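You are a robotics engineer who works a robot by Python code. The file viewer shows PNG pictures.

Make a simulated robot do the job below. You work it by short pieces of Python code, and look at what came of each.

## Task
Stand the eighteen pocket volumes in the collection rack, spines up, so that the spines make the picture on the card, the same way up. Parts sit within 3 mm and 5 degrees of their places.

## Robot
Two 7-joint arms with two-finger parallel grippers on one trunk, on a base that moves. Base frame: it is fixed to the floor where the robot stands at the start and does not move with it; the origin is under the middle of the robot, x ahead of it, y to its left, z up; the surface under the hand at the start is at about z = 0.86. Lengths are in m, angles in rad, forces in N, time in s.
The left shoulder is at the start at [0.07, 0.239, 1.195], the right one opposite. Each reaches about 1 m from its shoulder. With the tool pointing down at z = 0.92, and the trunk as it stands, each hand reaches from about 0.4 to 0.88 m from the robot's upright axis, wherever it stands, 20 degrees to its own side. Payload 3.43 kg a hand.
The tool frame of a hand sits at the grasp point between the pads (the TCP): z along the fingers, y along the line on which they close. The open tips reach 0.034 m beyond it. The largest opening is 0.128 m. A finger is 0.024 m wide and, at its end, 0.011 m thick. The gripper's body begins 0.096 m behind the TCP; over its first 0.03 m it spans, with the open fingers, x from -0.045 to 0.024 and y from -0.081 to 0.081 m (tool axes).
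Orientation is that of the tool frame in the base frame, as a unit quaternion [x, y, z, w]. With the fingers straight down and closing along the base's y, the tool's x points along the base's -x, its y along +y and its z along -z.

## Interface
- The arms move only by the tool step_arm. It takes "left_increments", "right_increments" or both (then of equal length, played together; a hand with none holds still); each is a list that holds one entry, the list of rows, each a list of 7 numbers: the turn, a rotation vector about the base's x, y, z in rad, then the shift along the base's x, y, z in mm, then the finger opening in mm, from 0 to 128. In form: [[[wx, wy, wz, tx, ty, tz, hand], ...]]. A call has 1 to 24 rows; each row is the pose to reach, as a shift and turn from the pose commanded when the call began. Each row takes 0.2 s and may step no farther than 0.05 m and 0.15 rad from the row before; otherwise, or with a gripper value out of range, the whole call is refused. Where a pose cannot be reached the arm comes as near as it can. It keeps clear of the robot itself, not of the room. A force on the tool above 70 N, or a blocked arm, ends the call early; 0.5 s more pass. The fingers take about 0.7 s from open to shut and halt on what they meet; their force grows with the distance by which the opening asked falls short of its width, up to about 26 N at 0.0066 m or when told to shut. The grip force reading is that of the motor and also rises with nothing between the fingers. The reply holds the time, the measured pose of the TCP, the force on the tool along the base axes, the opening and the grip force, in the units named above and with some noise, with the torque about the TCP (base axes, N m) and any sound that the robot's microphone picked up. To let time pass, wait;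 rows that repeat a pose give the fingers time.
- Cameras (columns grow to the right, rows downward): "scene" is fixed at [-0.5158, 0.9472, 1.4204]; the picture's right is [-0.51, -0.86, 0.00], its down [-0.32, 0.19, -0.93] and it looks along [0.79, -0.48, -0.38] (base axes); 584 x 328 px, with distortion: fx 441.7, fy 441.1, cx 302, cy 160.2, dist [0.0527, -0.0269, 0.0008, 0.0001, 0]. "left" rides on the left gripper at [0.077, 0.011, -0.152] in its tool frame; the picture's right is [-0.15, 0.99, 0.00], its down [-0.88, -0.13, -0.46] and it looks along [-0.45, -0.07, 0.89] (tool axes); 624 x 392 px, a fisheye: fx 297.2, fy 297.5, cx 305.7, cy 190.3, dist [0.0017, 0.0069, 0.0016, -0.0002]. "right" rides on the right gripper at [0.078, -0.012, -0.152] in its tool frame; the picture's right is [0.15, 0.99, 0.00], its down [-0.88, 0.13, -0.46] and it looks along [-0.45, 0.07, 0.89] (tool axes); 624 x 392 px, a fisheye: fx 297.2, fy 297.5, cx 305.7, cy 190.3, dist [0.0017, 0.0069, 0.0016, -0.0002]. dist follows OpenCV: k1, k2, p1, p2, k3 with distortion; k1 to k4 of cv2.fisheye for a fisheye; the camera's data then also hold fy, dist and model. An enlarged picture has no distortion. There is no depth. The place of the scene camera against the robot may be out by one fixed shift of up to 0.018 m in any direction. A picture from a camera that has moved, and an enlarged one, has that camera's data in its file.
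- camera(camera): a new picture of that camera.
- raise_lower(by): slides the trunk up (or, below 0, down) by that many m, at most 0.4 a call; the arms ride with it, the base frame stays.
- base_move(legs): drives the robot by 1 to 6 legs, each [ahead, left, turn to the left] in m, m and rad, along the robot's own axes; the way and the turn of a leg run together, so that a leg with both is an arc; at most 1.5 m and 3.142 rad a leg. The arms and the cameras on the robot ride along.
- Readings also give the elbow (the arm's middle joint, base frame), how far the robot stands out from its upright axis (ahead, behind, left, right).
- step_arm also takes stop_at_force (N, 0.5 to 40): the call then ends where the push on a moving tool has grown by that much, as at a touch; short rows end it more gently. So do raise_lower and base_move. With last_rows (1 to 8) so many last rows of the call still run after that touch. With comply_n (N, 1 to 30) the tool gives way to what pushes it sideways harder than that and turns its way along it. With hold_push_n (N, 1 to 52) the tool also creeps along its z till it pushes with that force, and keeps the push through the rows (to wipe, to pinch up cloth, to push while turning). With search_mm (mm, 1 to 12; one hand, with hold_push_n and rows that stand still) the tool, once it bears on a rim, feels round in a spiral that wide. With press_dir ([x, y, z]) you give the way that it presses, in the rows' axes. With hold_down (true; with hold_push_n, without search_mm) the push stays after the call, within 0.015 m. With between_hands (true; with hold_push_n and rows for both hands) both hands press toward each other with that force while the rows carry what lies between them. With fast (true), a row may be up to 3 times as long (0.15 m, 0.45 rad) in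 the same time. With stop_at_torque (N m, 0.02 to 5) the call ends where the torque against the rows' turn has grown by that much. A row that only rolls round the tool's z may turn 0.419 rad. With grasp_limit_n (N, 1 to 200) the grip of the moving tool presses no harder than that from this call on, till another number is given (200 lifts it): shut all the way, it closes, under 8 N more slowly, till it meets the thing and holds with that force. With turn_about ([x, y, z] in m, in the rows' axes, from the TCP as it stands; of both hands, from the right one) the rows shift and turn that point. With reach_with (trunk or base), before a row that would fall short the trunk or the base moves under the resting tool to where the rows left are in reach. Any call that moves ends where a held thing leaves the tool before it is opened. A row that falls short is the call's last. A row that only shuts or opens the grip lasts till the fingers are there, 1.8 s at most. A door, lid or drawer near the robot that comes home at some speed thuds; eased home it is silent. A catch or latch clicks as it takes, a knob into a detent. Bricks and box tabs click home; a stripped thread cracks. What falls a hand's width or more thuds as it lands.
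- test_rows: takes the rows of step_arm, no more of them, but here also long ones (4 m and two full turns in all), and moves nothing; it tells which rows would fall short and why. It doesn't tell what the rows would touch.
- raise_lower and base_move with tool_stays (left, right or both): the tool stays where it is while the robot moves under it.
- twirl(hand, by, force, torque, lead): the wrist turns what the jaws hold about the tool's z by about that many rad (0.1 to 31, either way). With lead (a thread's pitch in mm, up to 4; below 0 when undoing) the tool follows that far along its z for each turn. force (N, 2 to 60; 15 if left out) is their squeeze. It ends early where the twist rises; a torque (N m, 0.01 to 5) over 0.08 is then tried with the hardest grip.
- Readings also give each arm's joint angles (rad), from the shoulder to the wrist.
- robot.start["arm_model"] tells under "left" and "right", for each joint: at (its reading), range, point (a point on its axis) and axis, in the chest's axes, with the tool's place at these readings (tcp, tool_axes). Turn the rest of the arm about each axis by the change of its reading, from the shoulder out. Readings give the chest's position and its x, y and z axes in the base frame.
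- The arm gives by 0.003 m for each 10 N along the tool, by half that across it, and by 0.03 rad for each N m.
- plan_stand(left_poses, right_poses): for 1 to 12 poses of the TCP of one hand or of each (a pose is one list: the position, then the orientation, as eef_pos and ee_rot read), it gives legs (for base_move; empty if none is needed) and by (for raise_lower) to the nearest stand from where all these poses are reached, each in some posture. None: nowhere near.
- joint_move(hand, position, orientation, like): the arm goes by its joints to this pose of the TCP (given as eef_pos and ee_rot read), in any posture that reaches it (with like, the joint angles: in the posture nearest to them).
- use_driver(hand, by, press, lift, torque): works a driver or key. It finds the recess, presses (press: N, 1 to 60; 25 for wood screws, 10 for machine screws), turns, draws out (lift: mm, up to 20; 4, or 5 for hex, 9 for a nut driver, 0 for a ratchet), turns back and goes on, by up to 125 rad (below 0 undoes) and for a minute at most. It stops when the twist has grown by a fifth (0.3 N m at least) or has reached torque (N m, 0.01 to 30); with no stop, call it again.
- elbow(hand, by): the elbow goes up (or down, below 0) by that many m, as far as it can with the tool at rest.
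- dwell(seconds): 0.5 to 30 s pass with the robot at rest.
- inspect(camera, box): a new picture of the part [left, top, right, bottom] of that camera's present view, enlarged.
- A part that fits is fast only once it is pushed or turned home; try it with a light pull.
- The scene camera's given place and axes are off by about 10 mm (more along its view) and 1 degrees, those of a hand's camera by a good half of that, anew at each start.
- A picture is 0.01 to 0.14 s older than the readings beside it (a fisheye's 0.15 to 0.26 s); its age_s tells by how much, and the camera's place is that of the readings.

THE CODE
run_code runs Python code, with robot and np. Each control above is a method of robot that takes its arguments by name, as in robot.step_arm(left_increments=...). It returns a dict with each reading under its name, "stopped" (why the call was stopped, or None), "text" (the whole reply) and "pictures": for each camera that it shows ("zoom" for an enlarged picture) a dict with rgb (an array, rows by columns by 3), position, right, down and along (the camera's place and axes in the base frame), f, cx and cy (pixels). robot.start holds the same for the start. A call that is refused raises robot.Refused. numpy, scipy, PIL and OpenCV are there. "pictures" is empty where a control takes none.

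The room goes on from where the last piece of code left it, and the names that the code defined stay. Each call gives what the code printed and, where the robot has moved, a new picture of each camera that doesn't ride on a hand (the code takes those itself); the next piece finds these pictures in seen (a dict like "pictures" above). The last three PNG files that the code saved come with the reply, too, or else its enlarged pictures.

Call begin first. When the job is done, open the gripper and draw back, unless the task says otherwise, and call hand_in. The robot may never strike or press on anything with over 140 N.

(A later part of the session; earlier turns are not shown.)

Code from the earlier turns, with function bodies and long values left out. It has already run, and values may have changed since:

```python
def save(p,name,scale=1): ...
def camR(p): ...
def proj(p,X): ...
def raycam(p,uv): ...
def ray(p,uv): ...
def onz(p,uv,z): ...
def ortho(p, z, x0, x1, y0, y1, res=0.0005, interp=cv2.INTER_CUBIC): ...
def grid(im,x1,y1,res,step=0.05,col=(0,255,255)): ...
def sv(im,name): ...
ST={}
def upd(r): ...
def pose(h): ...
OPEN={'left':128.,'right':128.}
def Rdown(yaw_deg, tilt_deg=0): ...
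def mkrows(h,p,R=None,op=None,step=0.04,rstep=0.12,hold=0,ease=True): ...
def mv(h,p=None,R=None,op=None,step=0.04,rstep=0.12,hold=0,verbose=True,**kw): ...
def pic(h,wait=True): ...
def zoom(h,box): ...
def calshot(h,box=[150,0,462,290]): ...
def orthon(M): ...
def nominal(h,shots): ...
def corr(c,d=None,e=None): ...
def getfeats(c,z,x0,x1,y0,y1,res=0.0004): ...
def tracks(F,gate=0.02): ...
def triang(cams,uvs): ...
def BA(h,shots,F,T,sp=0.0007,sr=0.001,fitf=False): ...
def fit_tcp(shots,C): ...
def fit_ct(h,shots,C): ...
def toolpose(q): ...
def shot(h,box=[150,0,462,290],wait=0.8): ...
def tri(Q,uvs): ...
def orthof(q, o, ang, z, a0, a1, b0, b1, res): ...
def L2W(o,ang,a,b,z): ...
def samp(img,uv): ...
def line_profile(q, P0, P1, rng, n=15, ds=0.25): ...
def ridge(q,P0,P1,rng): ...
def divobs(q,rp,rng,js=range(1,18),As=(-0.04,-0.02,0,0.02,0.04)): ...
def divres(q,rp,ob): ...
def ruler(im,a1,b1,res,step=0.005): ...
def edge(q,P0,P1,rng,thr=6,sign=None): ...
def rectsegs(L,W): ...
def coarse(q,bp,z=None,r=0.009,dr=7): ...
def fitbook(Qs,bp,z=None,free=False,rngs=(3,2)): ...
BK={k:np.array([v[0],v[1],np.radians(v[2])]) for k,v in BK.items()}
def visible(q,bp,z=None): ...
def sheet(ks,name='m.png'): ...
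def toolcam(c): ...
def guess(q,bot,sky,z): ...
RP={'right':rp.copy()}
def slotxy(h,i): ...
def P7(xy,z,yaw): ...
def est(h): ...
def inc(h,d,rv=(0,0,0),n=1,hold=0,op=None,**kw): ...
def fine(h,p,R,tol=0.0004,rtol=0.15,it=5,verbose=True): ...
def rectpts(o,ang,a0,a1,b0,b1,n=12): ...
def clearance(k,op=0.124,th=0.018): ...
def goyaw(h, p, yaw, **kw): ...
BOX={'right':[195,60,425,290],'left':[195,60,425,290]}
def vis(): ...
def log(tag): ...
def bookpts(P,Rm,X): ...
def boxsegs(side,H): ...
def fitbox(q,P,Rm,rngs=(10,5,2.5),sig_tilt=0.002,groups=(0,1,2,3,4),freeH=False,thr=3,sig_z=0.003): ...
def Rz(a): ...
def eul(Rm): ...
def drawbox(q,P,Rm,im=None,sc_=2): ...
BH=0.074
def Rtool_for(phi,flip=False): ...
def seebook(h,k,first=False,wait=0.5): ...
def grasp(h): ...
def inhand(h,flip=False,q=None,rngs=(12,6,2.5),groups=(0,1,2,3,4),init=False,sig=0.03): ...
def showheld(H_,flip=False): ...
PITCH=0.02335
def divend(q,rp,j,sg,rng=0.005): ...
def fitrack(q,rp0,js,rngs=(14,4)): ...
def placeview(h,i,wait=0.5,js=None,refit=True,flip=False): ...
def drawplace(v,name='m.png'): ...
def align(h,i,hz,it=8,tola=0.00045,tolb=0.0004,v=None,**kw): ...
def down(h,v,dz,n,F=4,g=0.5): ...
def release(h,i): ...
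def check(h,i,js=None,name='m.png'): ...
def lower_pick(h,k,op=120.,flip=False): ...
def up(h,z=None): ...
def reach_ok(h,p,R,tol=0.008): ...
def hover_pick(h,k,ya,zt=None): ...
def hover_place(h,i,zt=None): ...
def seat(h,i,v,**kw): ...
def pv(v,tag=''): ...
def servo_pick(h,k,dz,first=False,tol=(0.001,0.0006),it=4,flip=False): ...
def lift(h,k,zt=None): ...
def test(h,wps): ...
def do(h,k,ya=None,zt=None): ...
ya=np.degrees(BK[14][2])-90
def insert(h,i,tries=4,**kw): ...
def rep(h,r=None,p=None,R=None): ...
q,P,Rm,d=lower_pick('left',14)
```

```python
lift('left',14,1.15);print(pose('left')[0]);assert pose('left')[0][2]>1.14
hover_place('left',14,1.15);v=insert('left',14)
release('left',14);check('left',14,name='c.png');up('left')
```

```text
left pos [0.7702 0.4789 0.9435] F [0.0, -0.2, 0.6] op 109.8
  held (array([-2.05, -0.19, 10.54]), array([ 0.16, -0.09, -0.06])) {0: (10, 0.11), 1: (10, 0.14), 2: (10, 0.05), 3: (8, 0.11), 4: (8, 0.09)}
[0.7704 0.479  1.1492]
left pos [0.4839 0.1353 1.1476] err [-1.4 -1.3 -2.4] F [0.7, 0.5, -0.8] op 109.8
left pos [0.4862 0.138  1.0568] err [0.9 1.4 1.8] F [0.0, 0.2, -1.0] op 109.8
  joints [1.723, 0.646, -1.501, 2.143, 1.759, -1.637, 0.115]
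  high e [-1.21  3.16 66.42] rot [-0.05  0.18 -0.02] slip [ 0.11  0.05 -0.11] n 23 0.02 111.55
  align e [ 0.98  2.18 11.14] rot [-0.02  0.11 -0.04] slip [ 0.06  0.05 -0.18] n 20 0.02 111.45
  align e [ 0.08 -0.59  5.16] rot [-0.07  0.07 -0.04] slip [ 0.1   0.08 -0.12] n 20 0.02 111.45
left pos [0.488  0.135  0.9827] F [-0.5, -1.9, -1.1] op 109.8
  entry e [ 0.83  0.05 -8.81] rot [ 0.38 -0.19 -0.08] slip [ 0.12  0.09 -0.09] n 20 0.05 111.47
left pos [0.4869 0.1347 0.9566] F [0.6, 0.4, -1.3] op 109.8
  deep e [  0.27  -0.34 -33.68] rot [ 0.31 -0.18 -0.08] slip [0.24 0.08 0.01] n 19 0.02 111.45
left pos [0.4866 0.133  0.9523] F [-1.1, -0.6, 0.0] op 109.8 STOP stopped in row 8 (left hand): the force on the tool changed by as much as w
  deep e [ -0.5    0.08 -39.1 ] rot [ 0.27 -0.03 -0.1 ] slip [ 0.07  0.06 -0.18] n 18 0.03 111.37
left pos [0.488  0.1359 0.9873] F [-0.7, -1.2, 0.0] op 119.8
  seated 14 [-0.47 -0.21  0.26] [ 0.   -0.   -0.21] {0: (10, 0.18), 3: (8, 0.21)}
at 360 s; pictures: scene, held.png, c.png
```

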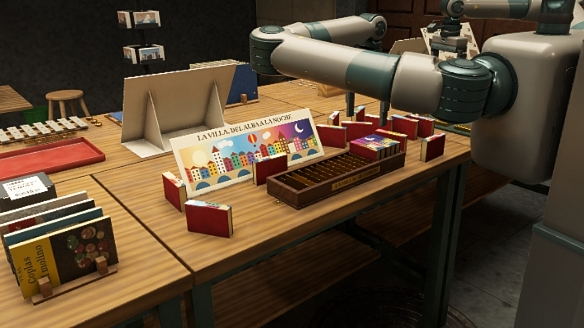

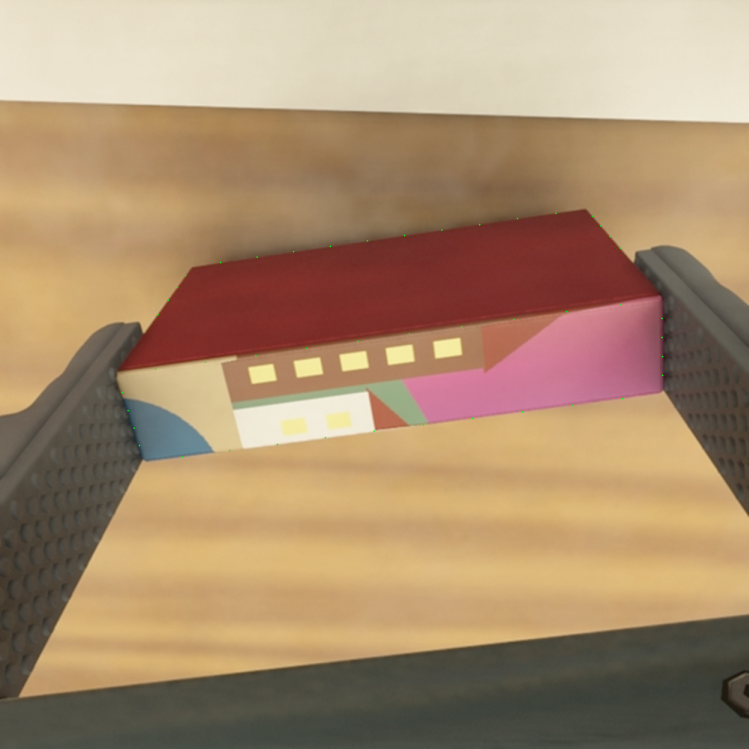

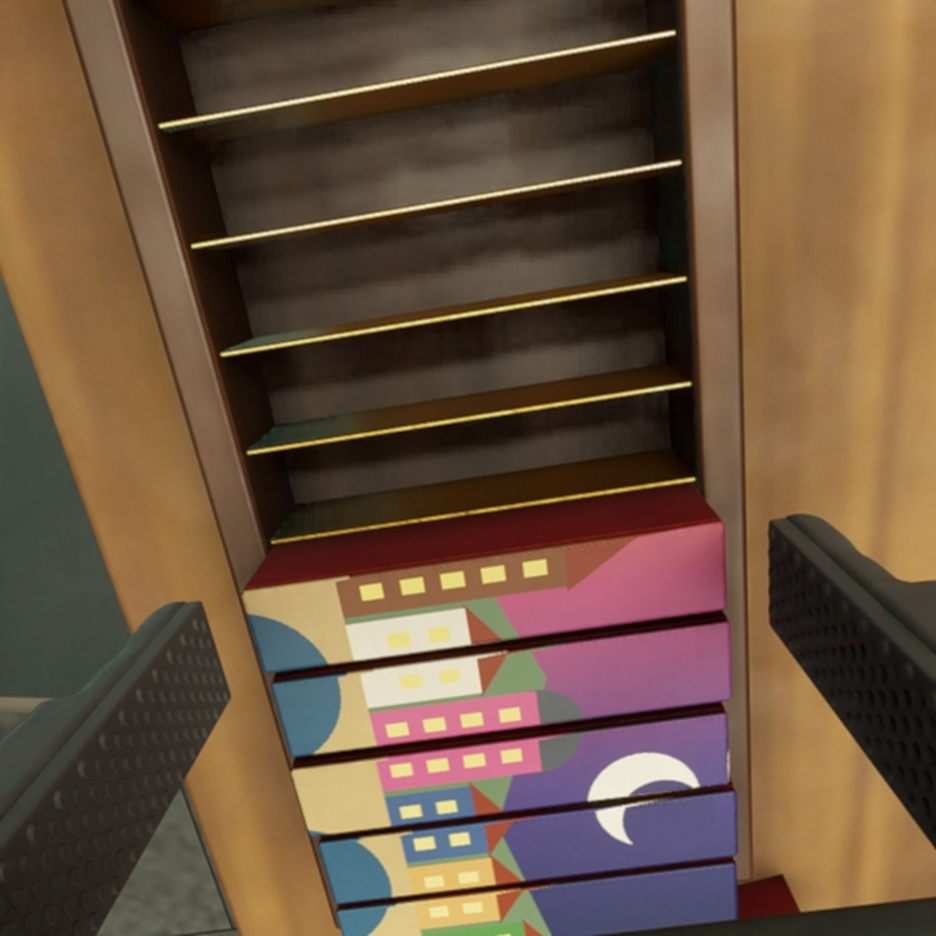

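```python
goyaw('left',[0.45,0.58,1.10],-80);print(ST['left_elbow'])
for k in (13,12,11,10,9,8,7,5,4):
    ya=np.degrees(BK[k][2])-90;print(k,round(ya),end=' pick: ')
    test('right',[(np.r_[BK[k][:2],1.055],ya),(np.r_[BK[k][:2],0.944],ya)])
    print('     place: ',end='')
    test('right',[(np.r_[slotxy('right',k),1.055],-80),(np.r_[slotxy('right',k),0.948],-80)])
```

```text
left pos [0.4481 0.584  1.0989] err [-1.9  4.  -1.1] F [0.2, -0.6, -0.6] op 119.8
[0.1358, 0.6639, 1.2248]
13 -70 pick: every row is in reach
     place: every row is in reach
12 -54 pick: every row is in reach
     place: every row is in reach
11 -43 pick: every row is in reach
     place: every row is in reach
10 -167 pick: every row is in reach
     place: every row is in reach
9 -258 pick: every row is in reach
     place: every row is in reach
8 -79 pick: every row is in reach
     place: every row is in reach
7 -145 pick: right hand would fall short: row 1, 2 (row 1: the arm is stretched; short by 0.025 m and 0.052 rad; no clear posture reaches the last pose from here; it does with the base 0.1 m ahead and 0.0 to the left; it does with the tool turned by [0.297, -0.436, 0.0] rad about the base axes; with reach_with the robot looks for a place from which the rows are in reach)
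     place: every row is in reach
5 -137 pick: right hand would fall short: row 1, 2 (row 1: the arm is stretched; short by 0.046 m and 0.07 rad; no clear posture reaches the last pose from here; it does with the base 0.1 m ahead and 0.0 to the left; it does with the tool turned by [0.349, -0.384, 0.0] rad about the base axes; with reach_with the robot looks for a place from which the rows are in reach)
     place: right hand would fall short: row 1, 2 (row 1: joint 2 at its end (1 is at the shoulder); short by 0.038 m and 0.017 rad; no clear posture reaches the last pose from here; it does with the base 0.071 m ahead and 0.071 to the left; it does with the tool turned by [0.262, 0.052, 0.0] rad about the base axes; with reach_with the robot looks for a place from which the rows are in reach)
4 -68 pick: every row is in reach
     place: right hand would fall short: row 1, 2 (row 1: joint 2 at its end (1 is at the shoulder); short by 0.061 m and 0.052 rad; no clear posture reaches the last pose from here; it does with the base 0.071 m ahead and 0.071 to the left; it does with the tool turned by [0.262, 0.052, 0.0] rad about the base axes; with reach_with the robot looks for a place from which the rows are in reach)
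at 363 s; pictures: scene
```

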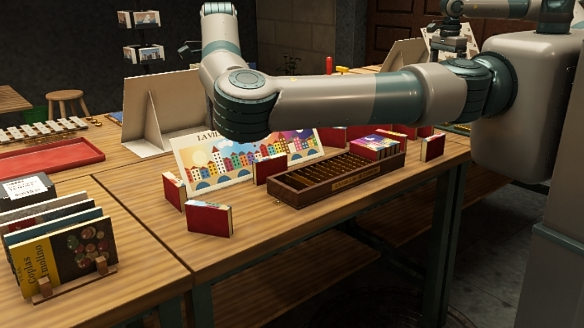

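```python
do('right',13)
import shutil;shutil.copy('c.png','c0.png')
do('right',12,zt=1.13)
```

```text
right pos [ 0.5545 -0.0352  1.0554] err [-1.7 -1.   0.4] F [-0.3, 0.7, -0.3] op 120.6
right pos [ 0.5558 -0.0336  0.9821] err [-0.4  0.6  0.1] F [0.3, -0.4, -0.9] op 120.6
  joints [1.717, 0.37, -1.726, 1.834, -1.47, 1.431, -0.473]
  elbow [0.4761, -0.3647, 1.262]
  servo 13 [ 1.61  1.24 -3.71] [-0.24  0.15 -0.01] {0: (10, 0.58), 1: (10, 0.87), 2: (10, 0.07), 3: (8, 0.17), 4: (8, 0.36)}
  servo 13 [-0.47  0.74 -0.25] [-0.18  0.18 -0.11] 
  servo 13 [0.06 1.1  0.07] [-0.26  0.12 -0.03] 
  servo 13 [-1.    1.23  0.03] [ 0.29 -0.2  -0.05] 
  servo 13 [-0.12 -0.58 -0.38] [-0.13 -0.03 -0.02] 
right pos [ 0.5565 -0.0315  0.9445] F [-0.4, 0.8, 0.1] op 109.5
  held (array([-1.54,  0.18, 10.45]), array([-0.19,  0.01, -0.03])) {0: (10, 0.28), 1: (10, 1.45), 2: (10, 0.11), 3: (8, 0.03), 4: (8, 0.2)}
right pos [0.4834 0.158  1.0554] err [ 1.7 -0.9  0.4] F [-0.3, -0.7, -1.1] op 109.5
  joints [1.841, -0.052, -1.641, 1.642, -1.314, 1.461, -0.079]
  high e [ 0.65  1.14 64.35] rot [ 0.32 -0.19  0.08] slip [ 0.02 -0.02 -0.01] n 25 0.03 111.45
  align e [0.94 1.45 9.21] rot [-0.24  0.17  0.07] slip [ 0.02 -0.02 -0.03] n 22 0.04 111.47
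  align e [0.25 0.61 5.69] rot [-0.24  0.18  0.08] slip [ 0.01 -0.02 -0.03] n 22 0.04 111.45
  align e [1.16 0.35 6.34] rot [ 0.05 -0.11 -0.43] slip [ 0.02 -0.02 -0.05] n 22 0.04 111.45
  align e [0.26 0.21 4.9 ] rot [0.06 0.02 0.07] slip [ 0.03 -0.02 -0.04] n 22 0.02 111.48
right pos [0.4825 0.1587 0.9907] F [-0.7, -0.4, -0.8] op 109.5 STOP stopped in row 8 (right hand): the force on the tool changed by as much as 
  entry e [-0.09 -0.11 -1.46] rot [0.02 0.07 0.07] slip [ 0.02 -0.02 -0.03] n 21 0.03 111.37
  align e [ 0.31 -0.29  8.18] rot [0.14 0.01 0.07] slip [ 0.03 -0.01  0.  ] n 22 0.04 111.47
  align e [0.22 0.9  5.65] rot [0.09 0.04 0.07] slip [ 0.02 -0.03 -0.05] n 22 0.03 111.45
  align e [ 0.94 -0.82  5.2 ] rot [-0.01  0.03  0.07] slip [ 0.02 -0.02 -0.05] n 21 0.03 111.4
  align e [ 0.29 -0.1   5.03] rot [0.09 0.01 0.07] slip [ 0.03 -0.02 -0.06] n 22 0.03 111.5
right pos [0.4826 0.1576 0.9824] F [-0.3, -0.9, -1.7] op 109.5
  entry e [-0.34 -0.18 -7.97] rot [0.04 0.03 0.06] slip [ 0.02 -0.01 -0.01] n 21 0.03 111.35
right pos [0.4824 0.1577 0.9577] F [0.0, 0.4, -2.7] op 109.5
  deep e [ -0.3   -0.72 -34.04] rot [ 0.14 -0.04  0.08] slip [ 0.06 -0.01  0.08] n 20 0.04 111.45
right pos [0.4834 0.1586 0.9521] F [-0.8, -0.2, 1.5] op 109.5 STOP stopped in row 9 (right hand): the force on the tool changed by as much as 
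  deep e [ -0.39  -0.15 -38.76] rot [-0.13  0.08  0.01] slip [-0.07 -0.03 -0.08] n 20 0.03 111.37
right pos [0.4836 0.1588 0.9889] F [-0.4, -0.2, 0.1] op 119.8
  seated 13 [0.55 1.05 4.37] [-0.    0.    0.05] {0: (10, 0.1), 3: (8, 0.12)}
right pos [0.72   0.099  1.1315] err [-2.   0.6  1.5] F [0.0, -0.5, 0.4] op 119.8
right pos [0.7224 0.0982 0.9771] err [ 0.4 -0.2 -4.9] F [0.1, -0.3, 0.3] op 119.8
  joints [1.623, -0.12, -1.665, 0.819, -1.464, 1.527, -1.274]
  elbow [0.4905, -0.153, 1.2278]
  servo 12 [ 0.2   2.24 -0.17] [-0.05  0.01  0.04] {0: (10, 0.67), 1: (10, 0.26), 2: (10, 0.14), 3: (8, 0.26), 4: (8, 0.49)}
  servo 12 [ 0.2   0.47 -1.32] [-0.1  -0.03  0.05] 
  servo 12 [ 0.21  0.32 -1.16] [-0.1   0.02 -0.1 ] 
right pos [0.7208 0.0988 0.9457] F [1.4, 0.4, 0.5] op 109.5
  held (array([-1.02,  0.28, 11.2 ]), array([-0.18,  0.15, -0.17])) {0: (10, 0.2), 1: (10, 1.19), 2: (10, 0.07), 3: (8, 0.14), 4: (8, 0.15)}
right pos [0.4741 0.1807 1.1261] err [-3.5 -0.8 -3.9] F [1.0, -0.6, -0.5] op 109.5
right pos [0.4818 0.1824 1.0581] err [4.2 0.9 3.1] F [-0.2, -0.2, -2.0] op 109.5
  joints [1.843, -0.112, -1.632, 1.573, -1.304, 1.48, -0.086]
  high e [ 3.75  0.88 65.98] rot [-0.16  0.09 -0.17] slip [ 0.09 -0.02 -0.11] n 25 0.02 111.45
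  align e [-0.59  3.04 10.04] rot [-0.14  0.13 -0.17] slip [ 0.08 -0.01 -0.11] n 23 0.03 111.45
  align e [-1.18 -0.03  5.49] rot [-0.12  0.09 -0.17] slip [ 0.5  -0.44 -1.19] n 22 0.04 111.42
  align e [-0.11  0.01  7.04] rot [0.41 0.11 0.16] slip [ 0.09 -0.03 -0.19] n 22 0.03 111.47
right pos [0.4782 0.18   0.9892] F [-0.6, -0.1, -1.8] op 109.5 STOP stopped in row 8 (right hand): the force on the tool changed by as much as 
  entry e [-0.45 -0.27 -2.46] rot [0.28 0.21 0.1 ] slip [ 0.09 -0.01 -0.11] n 21 0.04 111.45
  align e [-0.25 -0.24  5.62] rot [0.44 0.16 0.16] slip [ 0.09 -0.03 -0.18] n 22 0.03 111.45
right pos [0.4785 0.1819 0.9908] F [-0.2, 0.2, -0.5] op 109.5 STOP stopped in row 8 (right hand): the force on the tool changed by as much as 
  entry e [-0.41  0.93 -1.26] rot [0.5  0.15 0.15] slip [ 0.54 -0.42 -1.1 ] n 22 0.04 111.45
  align e [ 0.17 -0.32  4.48] rot [0.38 0.13 0.17] slip [ 0.06 -0.02 -0.17] n 22 0.04 111.4
right pos [0.48   0.1795 0.9851] F [0.2, -1.6, -1.3] op 109.5
  entry e [ 0.82 -0.19 -6.9 ] rot [0.21 0.14 0.03] slip [ 0.09 -0.03 -0.15] n 21 0.04 111.42
right pos [0.479  0.1804 0.9655] F [0.8, -1.9, -2.5] op 109.5 STOP stopped in row 8 (right hand): the force on the tool changed by as much as 
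  deep e [ -0.34   0.04 -26.08] rot [ 0.03  0.2  -0.05] slip [ 0.11 -0.02 -0.11] n 20 0.03 111.37
right pos [0.4782 0.1796 0.9579] F [0.0, -1.0, -1.8] op 109.5
  deep e [  0.56  -0.16 -34.26] rot [0.21 0.18 0.11] slip [ 0.   -0.02 -0.12] n 20 0.02 111.48
right pos [0.4774 0.1793 0.9523] F [0.0, 0.8, -0.1] op 109.5 STOP stopped in row 8 (right hand): the force on the tool changed by as much as 
  deep e [ -0.86  -0.19 -38.95] rot [0.46 0.11 0.16] slip [-0.18 -0.03 -0.16] n 20 0.04 111.42
right pos [0.4786 0.1818 0.9888] F [-0.4, -0.3, -0.2] op 120.0
  seated 12 [0.26 1.22 5.48] [0.   0.   0.26] {0: (10, 0.11), 3: (8, 0.1)}
at 461 s; pictures: scene, c0.png, held.png, c.png
```

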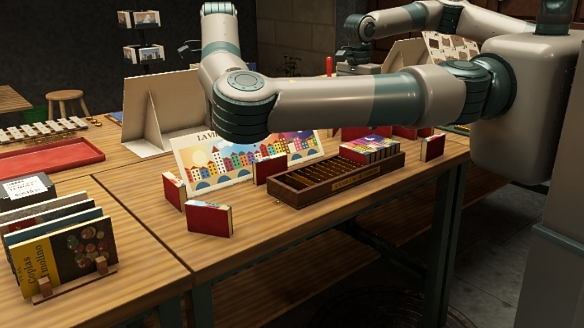

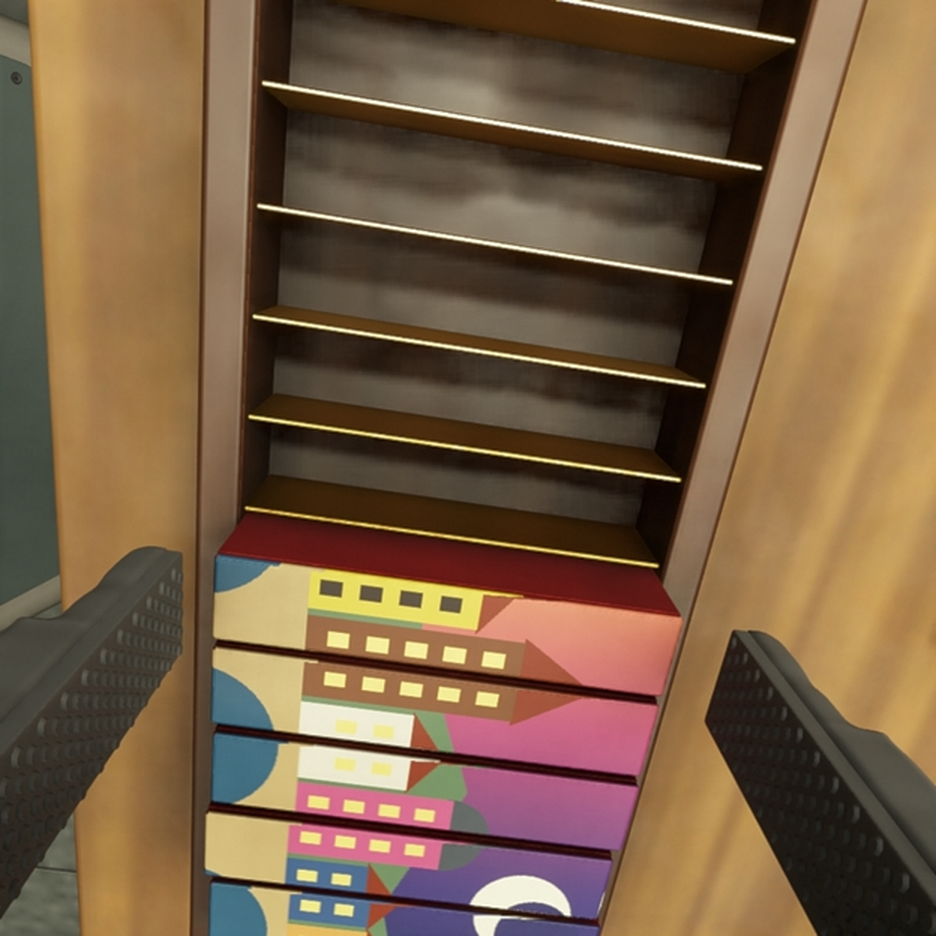

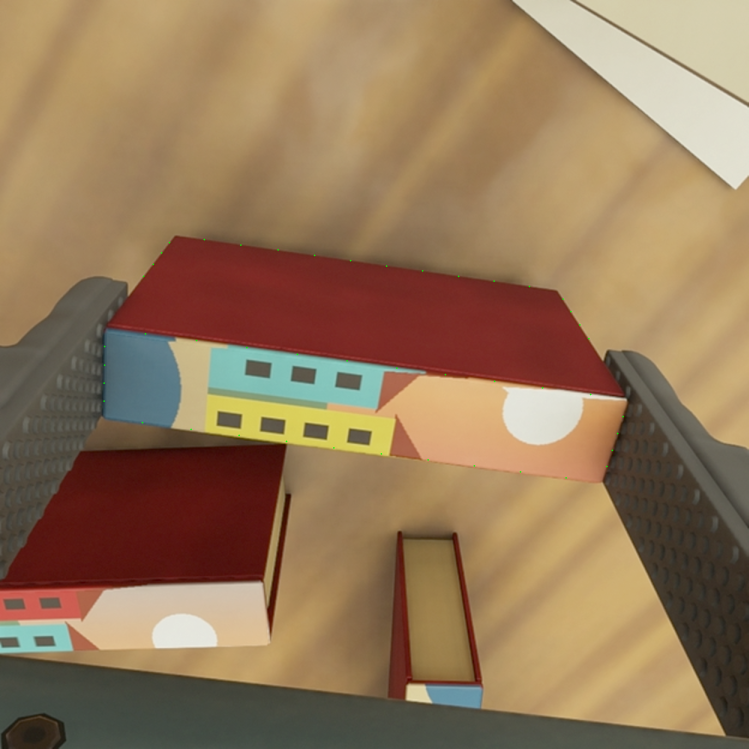

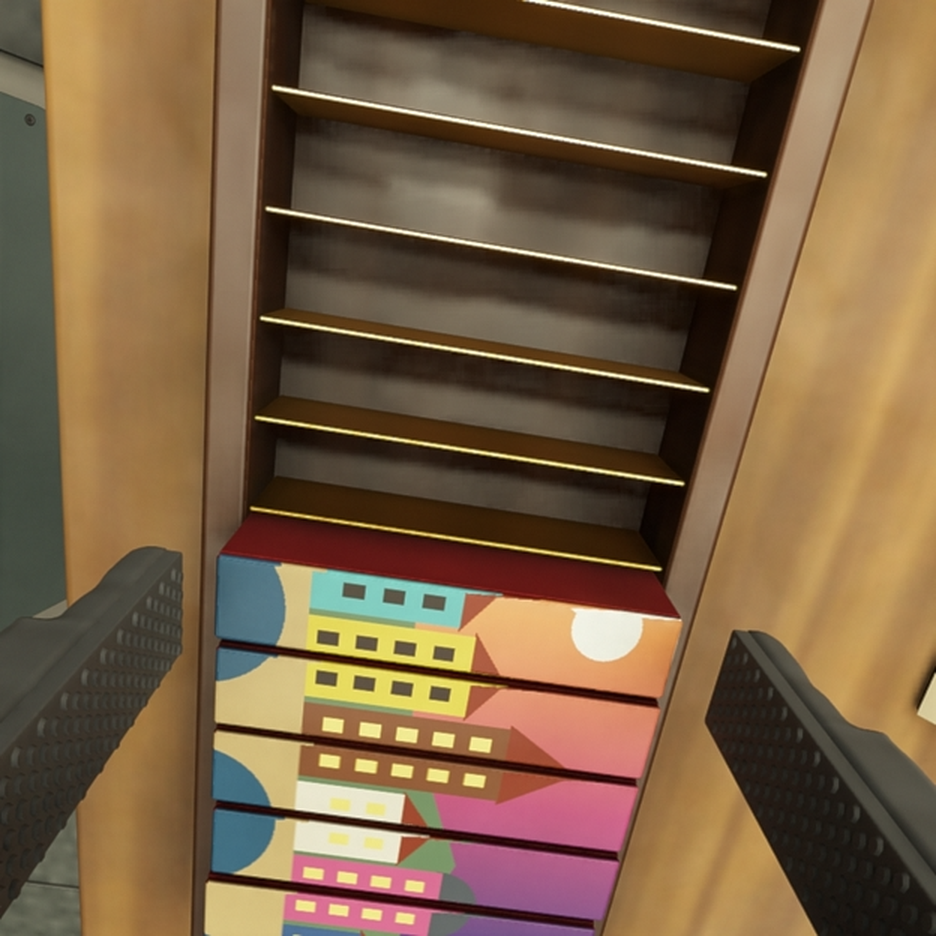

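```python
z=zoom('scene',[325,120,425,176]);save(z,'z.png',2)
q=corr(shot('right',[195,60,425,290],0.5));save(q,'c.png',1.5)
rp_,ri=fitrack(q,RP['right'],range(5,12))
for i in (12,13,14,15,16):
    S0=L2W(rp_,rp_[2],0,(9.5-i)*PITCH,rp_[4]+0.034)
    P,Rm,_,info=fitbox(q,S0,Rz(rp_[2]),rngs=(3,2),sig_tilt=0.0005,groups=(0,1,3))
    print(i,np.round(Rz(rp_[2]).T@(P-S0)*1000,2),info)
```

```text
12 [-0.62 -0.48  0.71] {0: (10, 0.5), 1: (10, 0.23), 3: (8, 0.11)}
13 [-0.23 -0.46  0.62] {0: (10, 0.19), 1: (10, 0.08), 3: (8, 0.1)}
14 [-0.14 -0.56  0.25] {0: (10, 0.09), 1: (10, 0.09), 3: (8, 0.11)}
15 [ 0.41 -1.15 -0.12] {0: (10, 0.14), 1: (10, 0.23), 3: (8, 0.06)}
16 [-0.97  1.85  0.53] {0: (10, 0.04), 1: (3, 0.95), 3: (8, 0.23)}
at 462 s; pictures: scene, z.png, c.png
```

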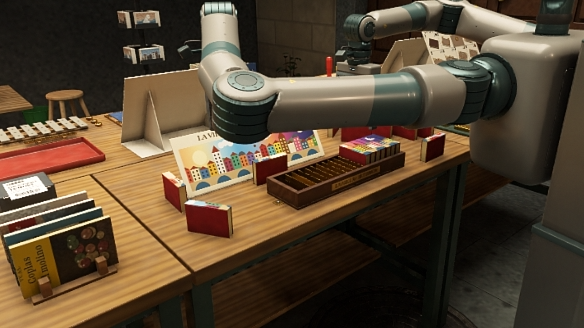

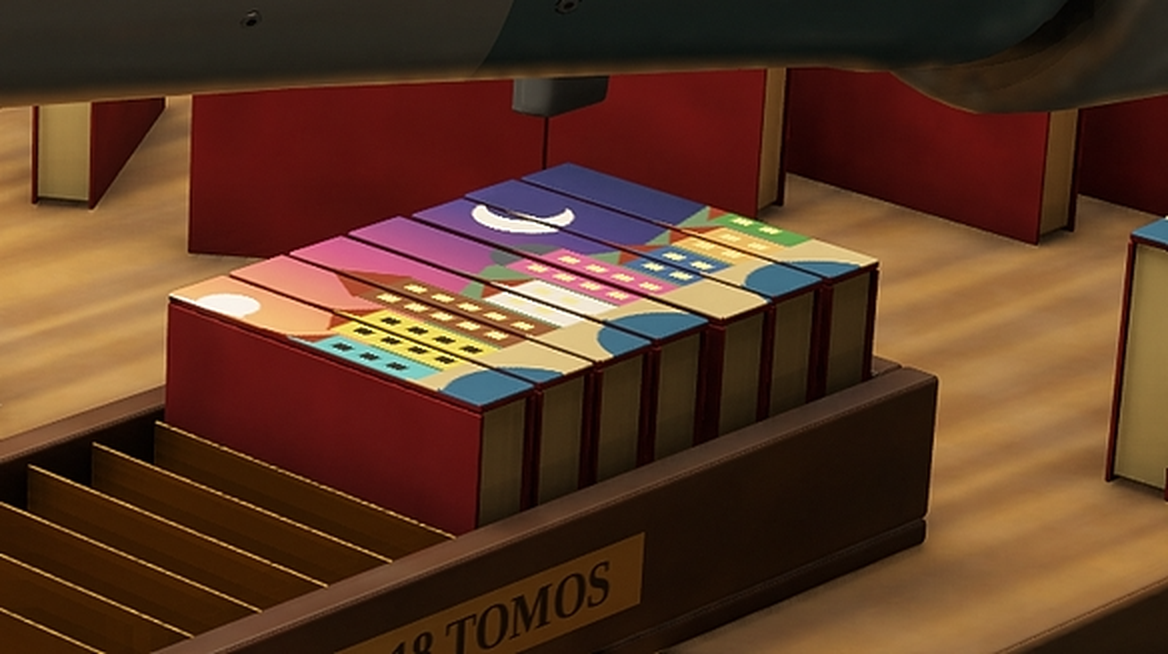

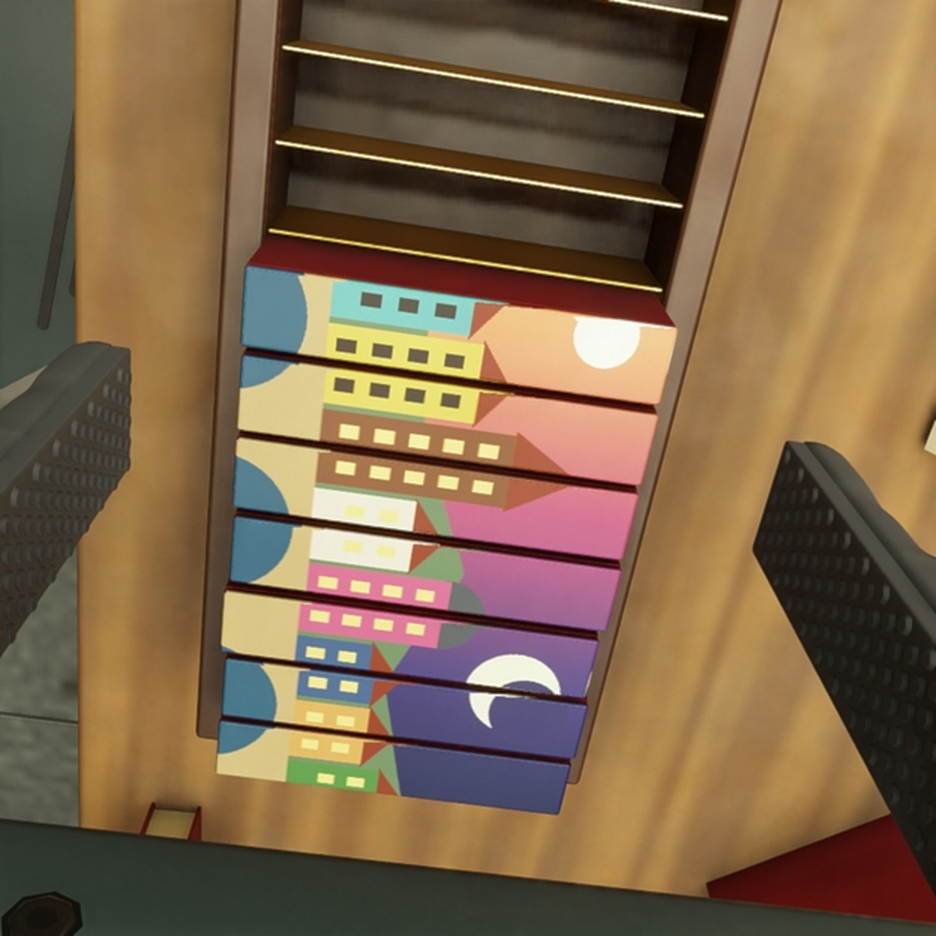

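```python
def check(h,i,js=None,name='c.png'):
    q=corr(shot(h,BOX[h],0.5));js=range(max(1,i-7),i) if js is None else js
    save(q,name,1.3)
    try:
        rp,ri=fitrack(q,RP[h],js);S0=L2W(rp,rp[2],0,(9.5-i)*PITCH,rp[4]+0.034)
        P,Rm,_,info=fitbox(q,S0,Rz(rp[2]),rngs=(3,2),sig_tilt=0.0005,groups=(0,1,3))
        print('  seated',i,np.round(Rz(rp[2]).T@(P-S0)*1000,2),eul(Rz(rp[2]).T@Rm),info)
    except RuntimeError as e: print('  check:',e)
def do(h,k,ya=None,zt=None):
    ya=np.degrees(BK[k][2])-90 if ya is None else ya
    hover_pick(h,k,ya,zt);print('  elbow',ST[h+'_elbow'])
    lower_pick(h,k);lift(h,k,zt)
    hover_place(h,k,zt);v=insert(h,k)
    release(h,k);up(h);check(h,k)
do('right',11)
do('right',10)
```

```text
right pos [ 0.7125 -0.0084  1.0532] err [ 0.7 -2.2 -1.8] F [0.2, 0.8, -0.5] op 120.0
right pos [ 0.7141 -0.0027  0.98  ] err [ 2.3  3.5 -2. ] F [0.0, 0.5, -0.8] op 120.0
  joints [1.637, 0.147, -1.658, 1.148, -1.484, 1.524, -1.391]
  elbow [0.5, -0.2707, 1.2306]
  servo 11 [-1.73  0.94 -2.95] [0.08 0.24 0.19] {0: (10, 0.56), 1: (10, 0.15), 2: (10, 0.06), 3: (8, 0.06), 4: (8, 0.06)}
  servo 11 [-1.11  1.41 -1.84] [ 0.15  0.03 -0.3 ] 
  servo 11 [ 0.56 -0.5  -0.06] [ 0.15  0.06 -0.29] 
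  servo 11 [ 0.31 -0.68 -1.03] [ 0.07  0.04 -0.34] 
  servo 11 [0.32 0.15 0.76] [ 0.16 -0.02  0.15] 
right pos [ 0.7106 -0.0035  0.9428] F [0.3, -0.5, 0.2] op 109.6
  held (array([-1.72,  0.19,  9.33]), array([0.14, 0.06, 0.14])) {0: (10, 0.8), 1: (10, 0.16), 2: (10, 0.09), 3: (8, 0.05), 4: (8, 0.11)}
right pos [0.4761 0.2059 1.0566] err [2.1 1.  1.6] F [0.0, -0.4, -1.3] op 109.6
  joints [1.827, -0.168, -1.614, 1.517, -1.318, 1.494, -0.079]
  high e [ 2.09  2.88 66.86] rot [0.38 0.02 0.07] slip [ 0.13 -0.01  0.01] n 25 0.03 111.45
  align e [-1.3   1.59  8.84] rot [-0.05 -0.21  0.08] slip [ 0.02 -0.02 -0.08] n 22 0.03 111.52
  align e [0.55 0.71 5.18] rot [-0.07 -0.18  0.08] slip [-0.12 -0.   -0.04] n 22 0.04 111.5
  align e [0.15 1.05 5.26] rot [0.25 0.19 0.08] slip [-0.01 -0.02 -0.06] n 22 0.05 111.47
  align e [-0.15 -0.36  5.49] rot [-0.02  0.12 -0.25] slip [ 0.01 -0.02 -0.07] n 21 0.03 111.47
right pos [0.4736 0.2033 0.9846] F [0.8, -1.1, -0.5] op 109.6
  entry e [-0.54 -0.99 -6.02] rot [-0.    0.03 -0.24] slip [0.1  0.   0.02] n 20 0.04 111.42
right pos [0.475  0.2031 0.9549] F [0.2, -1.3, -1.1] op 109.6
  deep e [  0.11  -0.2  -35.18] rot [-0.25  0.2  -0.18] slip [-0.05  0.02  0.01] n 20 0.03 111.4
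right pos [0.4745 0.2043 0.952 ] F [-0.5, -0.9, 0.5] op 109.6 STOP stopped in row 8 (right hand): the force on the tool changed by as much as 
  deep e [  0.17  -0.11 -38.8 ] rot [-0.06  0.06 -0.18] slip [-0.02  0.01 -0.01] n 20 0.03 111.42
right pos [0.473  0.2048 0.9856] F [-0.4, -0.1, 1.5] op 120.5
  seated 11 [ 0.63 -0.1   0.94] [-0.   -0.   -0.11] {0: (10, 0.37), 1: (10, 0.13), 3: (8, 0.14)}
right pos [ 0.4528 -0.1258  1.0569] err [ 1.4 -0.4  1.9] F [0.3, 0.5, 0.2] op 120.5
right pos [ 0.4517 -0.1255  0.9811] err [ 0.3 -0.1 -0.9] F [0.4, 0.1, -0.2] op 120.5
  joints [1.866, 0.592, -1.89, 2.26, -1.48, 1.304, 1.395]
  elbow [0.428, -0.4523, 1.3053]
  servo 10 [-1.2   1.58 -3.  ] [0.1  0.12 0.09] {0: (10, 0.66), 1: (10, 0.11), 2: (10, 0.03), 3: (8, 0.18), 4: (8, 0.37)}
  servo 10 [-0.62 -0.06  0.11] [0.08 0.05 0.1 ] 
  servo 10 [ 0.13 -0.61  0.21] [0.15 0.1  0.06] 
  servo 10 [ 0.63 -0.26  0.13] [0.15 0.11 0.07] 
right pos [ 0.4526 -0.1238  0.944 ] F [0.1, -0.5, -0.4] op 109.6
  held (array([-0.91,  0.14,  9.94]), array([-0.32, -0.04, -0.45])) {0: (10, 0.46), 1: (10, 0.88), 2: (10, 0.12), 3: (8, 0.08), 4: (8, 0.14)}
right pos [0.4709 0.2297 1.0556] err [1.7 1.7 0.6] F [0.2, 0.0, -0.4] op 109.6
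  joints [1.817, -0.225, -1.604, 1.456, -1.325, 1.51, -0.08]
  high e [ 1.31  3.54 64.6 ] rot [-0.32  0.07 -0.5 ] slip [-0.17  0.09  0.14] n 25 0.02 111.5
  align e [-2.27  2.4   9.89] rot [-0.32  0.12 -0.02] slip [-0.3   0.09  0.13] n 23 0.04 111.45
  align e [ 0.8  -1.16  5.98] rot [ 0.01 -0.14 -0.03] slip [-0.29  0.08  0.1 ] n 21 0.04 111.45
  align e [0.71 0.03 5.34] rot [ 0.   -0.1  -0.04] slip [-0.29  0.08  0.1 ] n 22 0.03 111.42
  align e [ 0.58 -0.56  5.92] rot [ 0.01 -0.15 -0.03] slip [-0.29  0.08  0.1 ] n 21 0.04 111.42
  align e [-0.65 -0.76  6.09] rot [ 0.22  0.2  -0.01] slip [-0.33  0.1   0.17] n 21 0.05 111.45
  align e [-0.05 -0.57  5.66] rot [ 0.22  0.21 -0.01] slip [-0.29  0.08  0.12] n 21 0.05 111.45
right pos [0.4706 0.2268 0.9852] F [0.6, -1.8, -1.7] op 109.6 STOP stopped in row 9 (right hand): the force on the tool changed by as much as 
  entry e [ 0.3  -0.04 -3.78] rot [-0.73  0.12 -0.14] slip [-0.27  0.1   0.16] n 21 0.05 111.45
  align e [-0.33  1.22  5.35] rot [-0.29  0.1  -0.13] slip [-0.02  0.1   0.16] n 22 0.06 111.45
  align e [0.74 0.17 5.76] rot [ 0.12 -0.    0.38] slip [-0.3   0.08  0.11] n 22 0.04 111.45
  align e [-0.09  0.1   5.38] rot [ 0.03  0.04 -0.14] slip [-0.3   0.08  0.11] n 22 0.04 111.43
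right pos [0.471  0.2261 0.9824] F [-0.3, 0.3, -1.1] op 109.6
  entry e [ 0.4  -0.14 -7.31] rot [ 0.02  0.01 -0.14] slip [-0.21  0.08  0.1 ] n 21 0.04 111.47
right pos [0.4713 0.2263 0.9573] F [0.7, -2.1, -0.9] op 109.6
  deep e [  0.42   0.02 -33.06] rot [-0.14  0.06 -0.15] slip [0.01 0.09 0.15] n 20 0.03 111.35
right pos [0.4704 0.2249 0.9519] F [0.0, 0.3, 0.6] op 109.6 STOP stopped in row 8 (right hand): the force on the tool changed by as much as 
  deep e [  0.31  -0.2  -38.88] rot [ 0.01  0.02 -0.14] slip [-0.24  0.07  0.11] n 20 0.04 111.4
right pos [0.4699 0.2253 0.9858] F [0.1, 0.6, 0.0] op 119.9
  seated 10 [ 0.1  -0.73 -0.13] [-0.    0.    0.01] {0: (10, 0.73), 1: (10, 0.18), 3: (8, 0.12)}
at 551 s; pictures: scene, held.png, c.png
```

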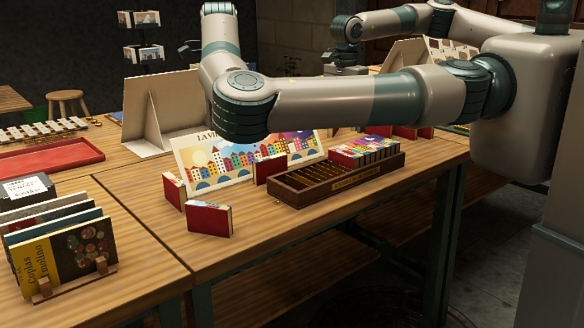

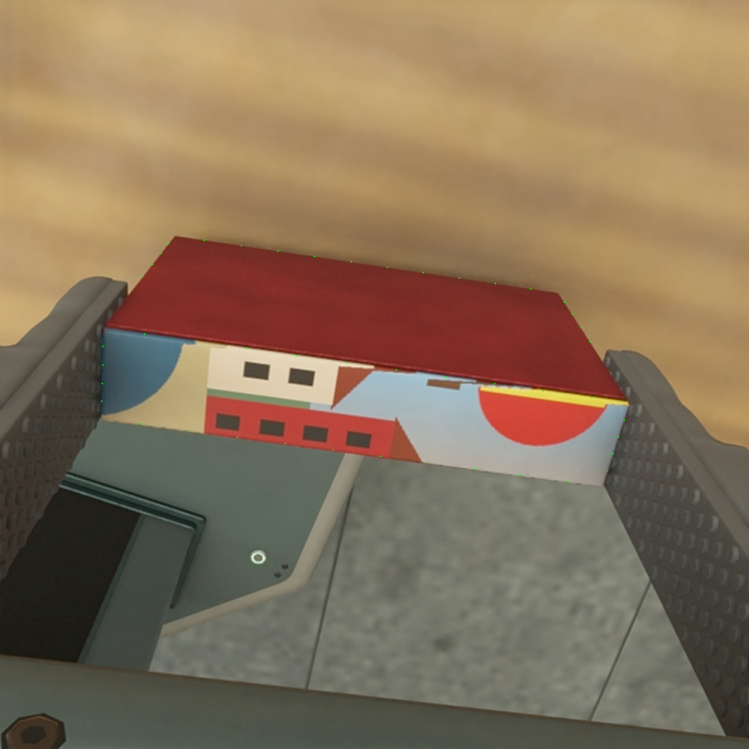

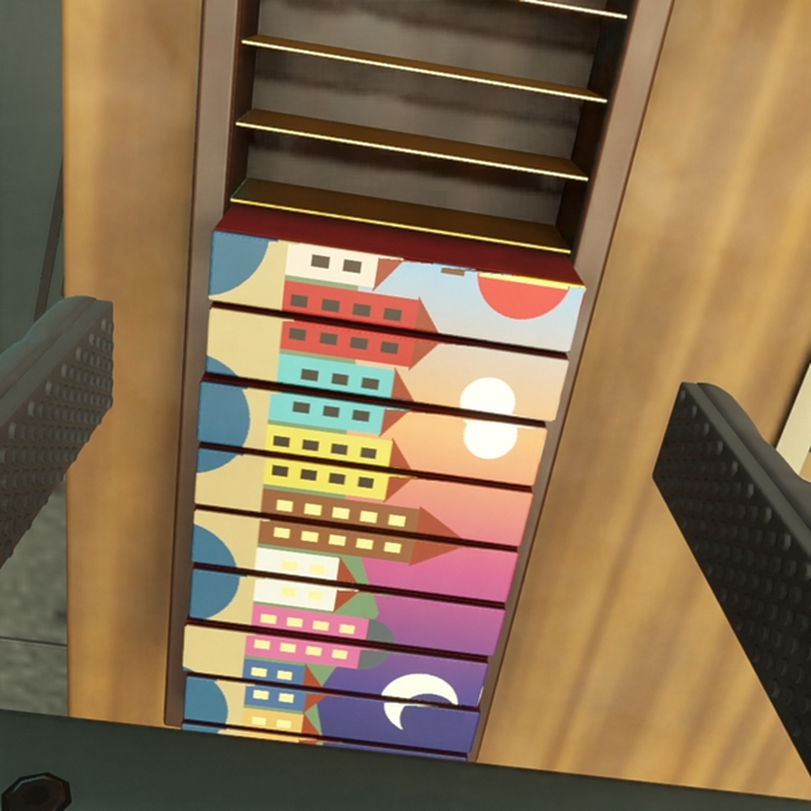

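```python
do('right',9)
do('right',8)
```

```text
right pos [ 0.6404 -0.2494  1.0509] err [-0.1  0.4 -4.1] F [-0.3, 1.2, -0.7] op 119.9
right pos [ 0.6396 -0.2483  0.9832] err [-0.9  1.5  1.2] F [-0.7, -0.1, 0.9] op 119.9
  joints [1.902, 0.675, -2.044, 1.669, -1.333, 1.295, 2.262]
  elbow [0.4083, -0.4855, 1.3047]
  servo 9 [-1.79  0.92 -5.7 ] [ 0.11 -0.13  0.24] {0: (10, 0.32), 1: (10, 0.36), 2: (10, 0.17), 3: (8, 0.38), 4: (8, 0.15)}
  servo 9 [0.04 0.8  0.49] [ 0.27 -0.24 -0.23] 
  servo 9 [-0.66 -0.8   0.11] [ 0.2  -0.15 -0.28] 
  servo 9 [ 0.14  0.05 -0.47] [-0.14 -0.    0.21] 
right pos [ 0.6419 -0.2491  0.9438] F [-0.7, 0.4, -0.1] op 109.6
  held (array([-0.67,  0.24,  9.91]), array([ 0.33,  0.22, -0.34])) {0: (10, 0.84), 1: (8, 0.32), 2: (10, 0.06), 3: (8, 0.08), 4: (8, 0.07)}
right pos [0.4667 0.2514 1.0508] err [ 2.1  0.5 -4.2] F [-0.6, -0.1, -1.0] op 109.6
  joints [1.801, -0.274, -1.595, 1.4, -1.34, 1.517, -0.087]
  high e [ 1.05  3.23 60.77] rot [ 0.62  0.13 -0.19] slip [0.37 0.04 0.04] n 25 0.03 111.45
  align e [-1.67  2.73 11.77] rot [-0.14  0.21 -0.21] slip [0.19 0.06 0.09] n 23 0.04 111.5
  align e [-1.29  0.18  5.47] rot [-0.25  0.25  0.29] slip [ 0.04  0.02 -0.03] n 21 0.03 111.52
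  align e [-0.43  0.7   5.96] rot [ 0.1  -0.01  0.31] slip [0.03 0.07 0.09] n 22 0.04 111.45
  align e [-0.43 -0.04  5.34] rot [ 0.16  0.1  -0.21] slip [0.17 0.05 0.04] n 21 0.04 111.5
right pos [0.4654 0.249  0.9834] F [-0.9, -0.2, -1.5] op 109.6
  entry e [-0.44 -0.98 -7.15] rot [ 0.09  0.08 -0.2 ] slip [0.38 0.06 0.13] n 20 0.05 111.42
right pos [0.4664 0.2485 0.9549] F [0.7, 0.3, -1.4] op 109.6
  deep e [  0.92  -1.19 -34.18] rot [-0.12 -0.14 -0.09] slip [0.32 0.05 0.08] n 20 0.02 111.37
right pos [0.4656 0.249  0.9527] F [-1.0, -0.3, 0.2] op 109.6 STOP stopped in row 8 (right hand): the force on the tool changed by as much as 
  deep e [  0.3   -0.25 -38.76] rot [-0.17  0.01 -0.08] slip [0.01 0.05 0.09] n 20 0.03 111.37
right pos [0.465  0.2472 0.9865] F [0.0, -0.1, -0.9] op 120.3
  seated 9 [ 1.08 -0.27 -0.07] [-0.    0.   -0.07] {0: (10, 0.5), 1: (10, 0.29), 3: (8, 0.14)}
right pos [ 0.6621 -0.194   1.0527] err [-0.5 -1.7 -2.3] F [-0.2, 0.3, 0.0] op 120.3
right pos [ 0.6633 -0.192   0.9841] err [0.7 0.3 2.1] F [-1.2, 0.0, -1.3] op 120.3
  joints [1.662, 0.593, -1.677, 1.573, -1.503, 1.511, -0.792]
  elbow [0.441, -0.4534, 1.2398]
  servo 8 [ 0.13  1.79 -7.72] [ 0.1   0.23 -0.16] {0: (10, 0.41), 1: (10, 0.2), 2: (10, 0.11), 3: (8, 0.1), 4: (8, 0.13)}
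  servo 8 [-1.11  1.56  1.02] [-0.17 -0.24 -0.16] 
  servo 8 [-0.67  0.34  0.79] [-0.24 -0.26 -0.13] 
  servo 8 [-0.77  0.46  2.07] [-0.04 -0.3  -0.23] 
  servo 8 [ 0.42 -0.14 -0.48] [0.15 0.16 0.3 ] 
right pos [ 0.6621 -0.1893  0.9433] F [0.7, 0.0, -0.8] op 109.2
  held (array([-0.79,  0.2 , 10.04]), array([-0.23,  0.31,  0.32])) {0: (10, 0.22), 1: (10, 0.46), 2: (10, 0.11), 3: (8, 0.07), 4: (8, 0.19)}
right pos [0.4615 0.2726 1.0591] err [ 0.7 -1.2  4.1] F [0.4, 0.0, -2.1] op 109.2
  joints [1.812, -0.328, -1.581, 1.337, -1.335, 1.534, -0.098]
  high e [-0.92  0.52 68.46] rot [-0.21  0.28  0.58] slip [ 0.02 -0.01 -0.06] n 25 0.02 111.5
  align e [0.6  3.71 6.31] rot [ 0.07 -0.   -0.19] slip [-0.03 -0.01 -0.11] n 23 0.03 111.37
  align e [-0.05  0.45  6.04] rot [ 0.11 -0.02 -0.19] slip [-0.26 -0.01 -0.08] n 22 0.03 111.47
  align e [0.08 0.4  6.08] rot [ 0.11 -0.03 -0.2 ] slip [-0.27 -0.01 -0.08] n 22 0.03 111.45
  align e [-1.36 -0.46  5.81] rot [0.08 0.13 0.33] slip [-0.25 -0.01 -0.1 ] n 21 0.02 111.45
  align e [1.29 0.43 7.96] rot [-0.24 -0.   -0.07] slip [-0.27 -0.01 -0.1 ] n 22 0.03 111.45
  align e [ 0.11 -0.64  4.94] rot [-0.26 -0.03 -0.08] slip [-0.24 -0.01 -0.1 ] n 21 0.03 111.45
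  align e [-0.02 -0.01  4.57] rot [-0.25 -0.04 -0.07] slip [-0.26 -0.01 -0.1 ] n 21 0.03 111.45
right pos [0.4607 0.272  0.9814] F [-0.3, -0.3, -0.5] op 109.2
  entry e [-0.66 -0.68 -8.74] rot [-0.31 -0.03 -0.07] slip [ 0.   -0.01 -0.11] n 20 0.04 111.42
right pos [0.4612 0.2715 0.96  ] F [-0.1, 0.9, -1.0] op 109.2
  deep e [  0.14  -0.61 -31.2 ] rot [-0.26 -0.02 -0.08] slip [0.05 0.   0.02] n 20 0.03 111.4
right pos [0.4616 0.2717 0.9512] F [0.1, -0.2, 0.6] op 109.2 STOP stopped in row 7 (right hand): the force on the tool changed by as much as 
  deep e [ -0.27  -0.45 -38.81] rot [-0.13  0.03 -0.1 ] slip [-0.19 -0.01 -0.09] n 20 0.02 111.37
right pos [0.4599 0.2728 0.9875] F [0.1, -0.3, -0.4] op 119.9
  seated 8 [-0.32 -0.37  0.96] [-0.    0.   -0.14] {0: (10, 0.37), 1: (10, 0.22), 3: (8, 0.07)}
at 644 s; pictures: scene, held.png, c.png
```

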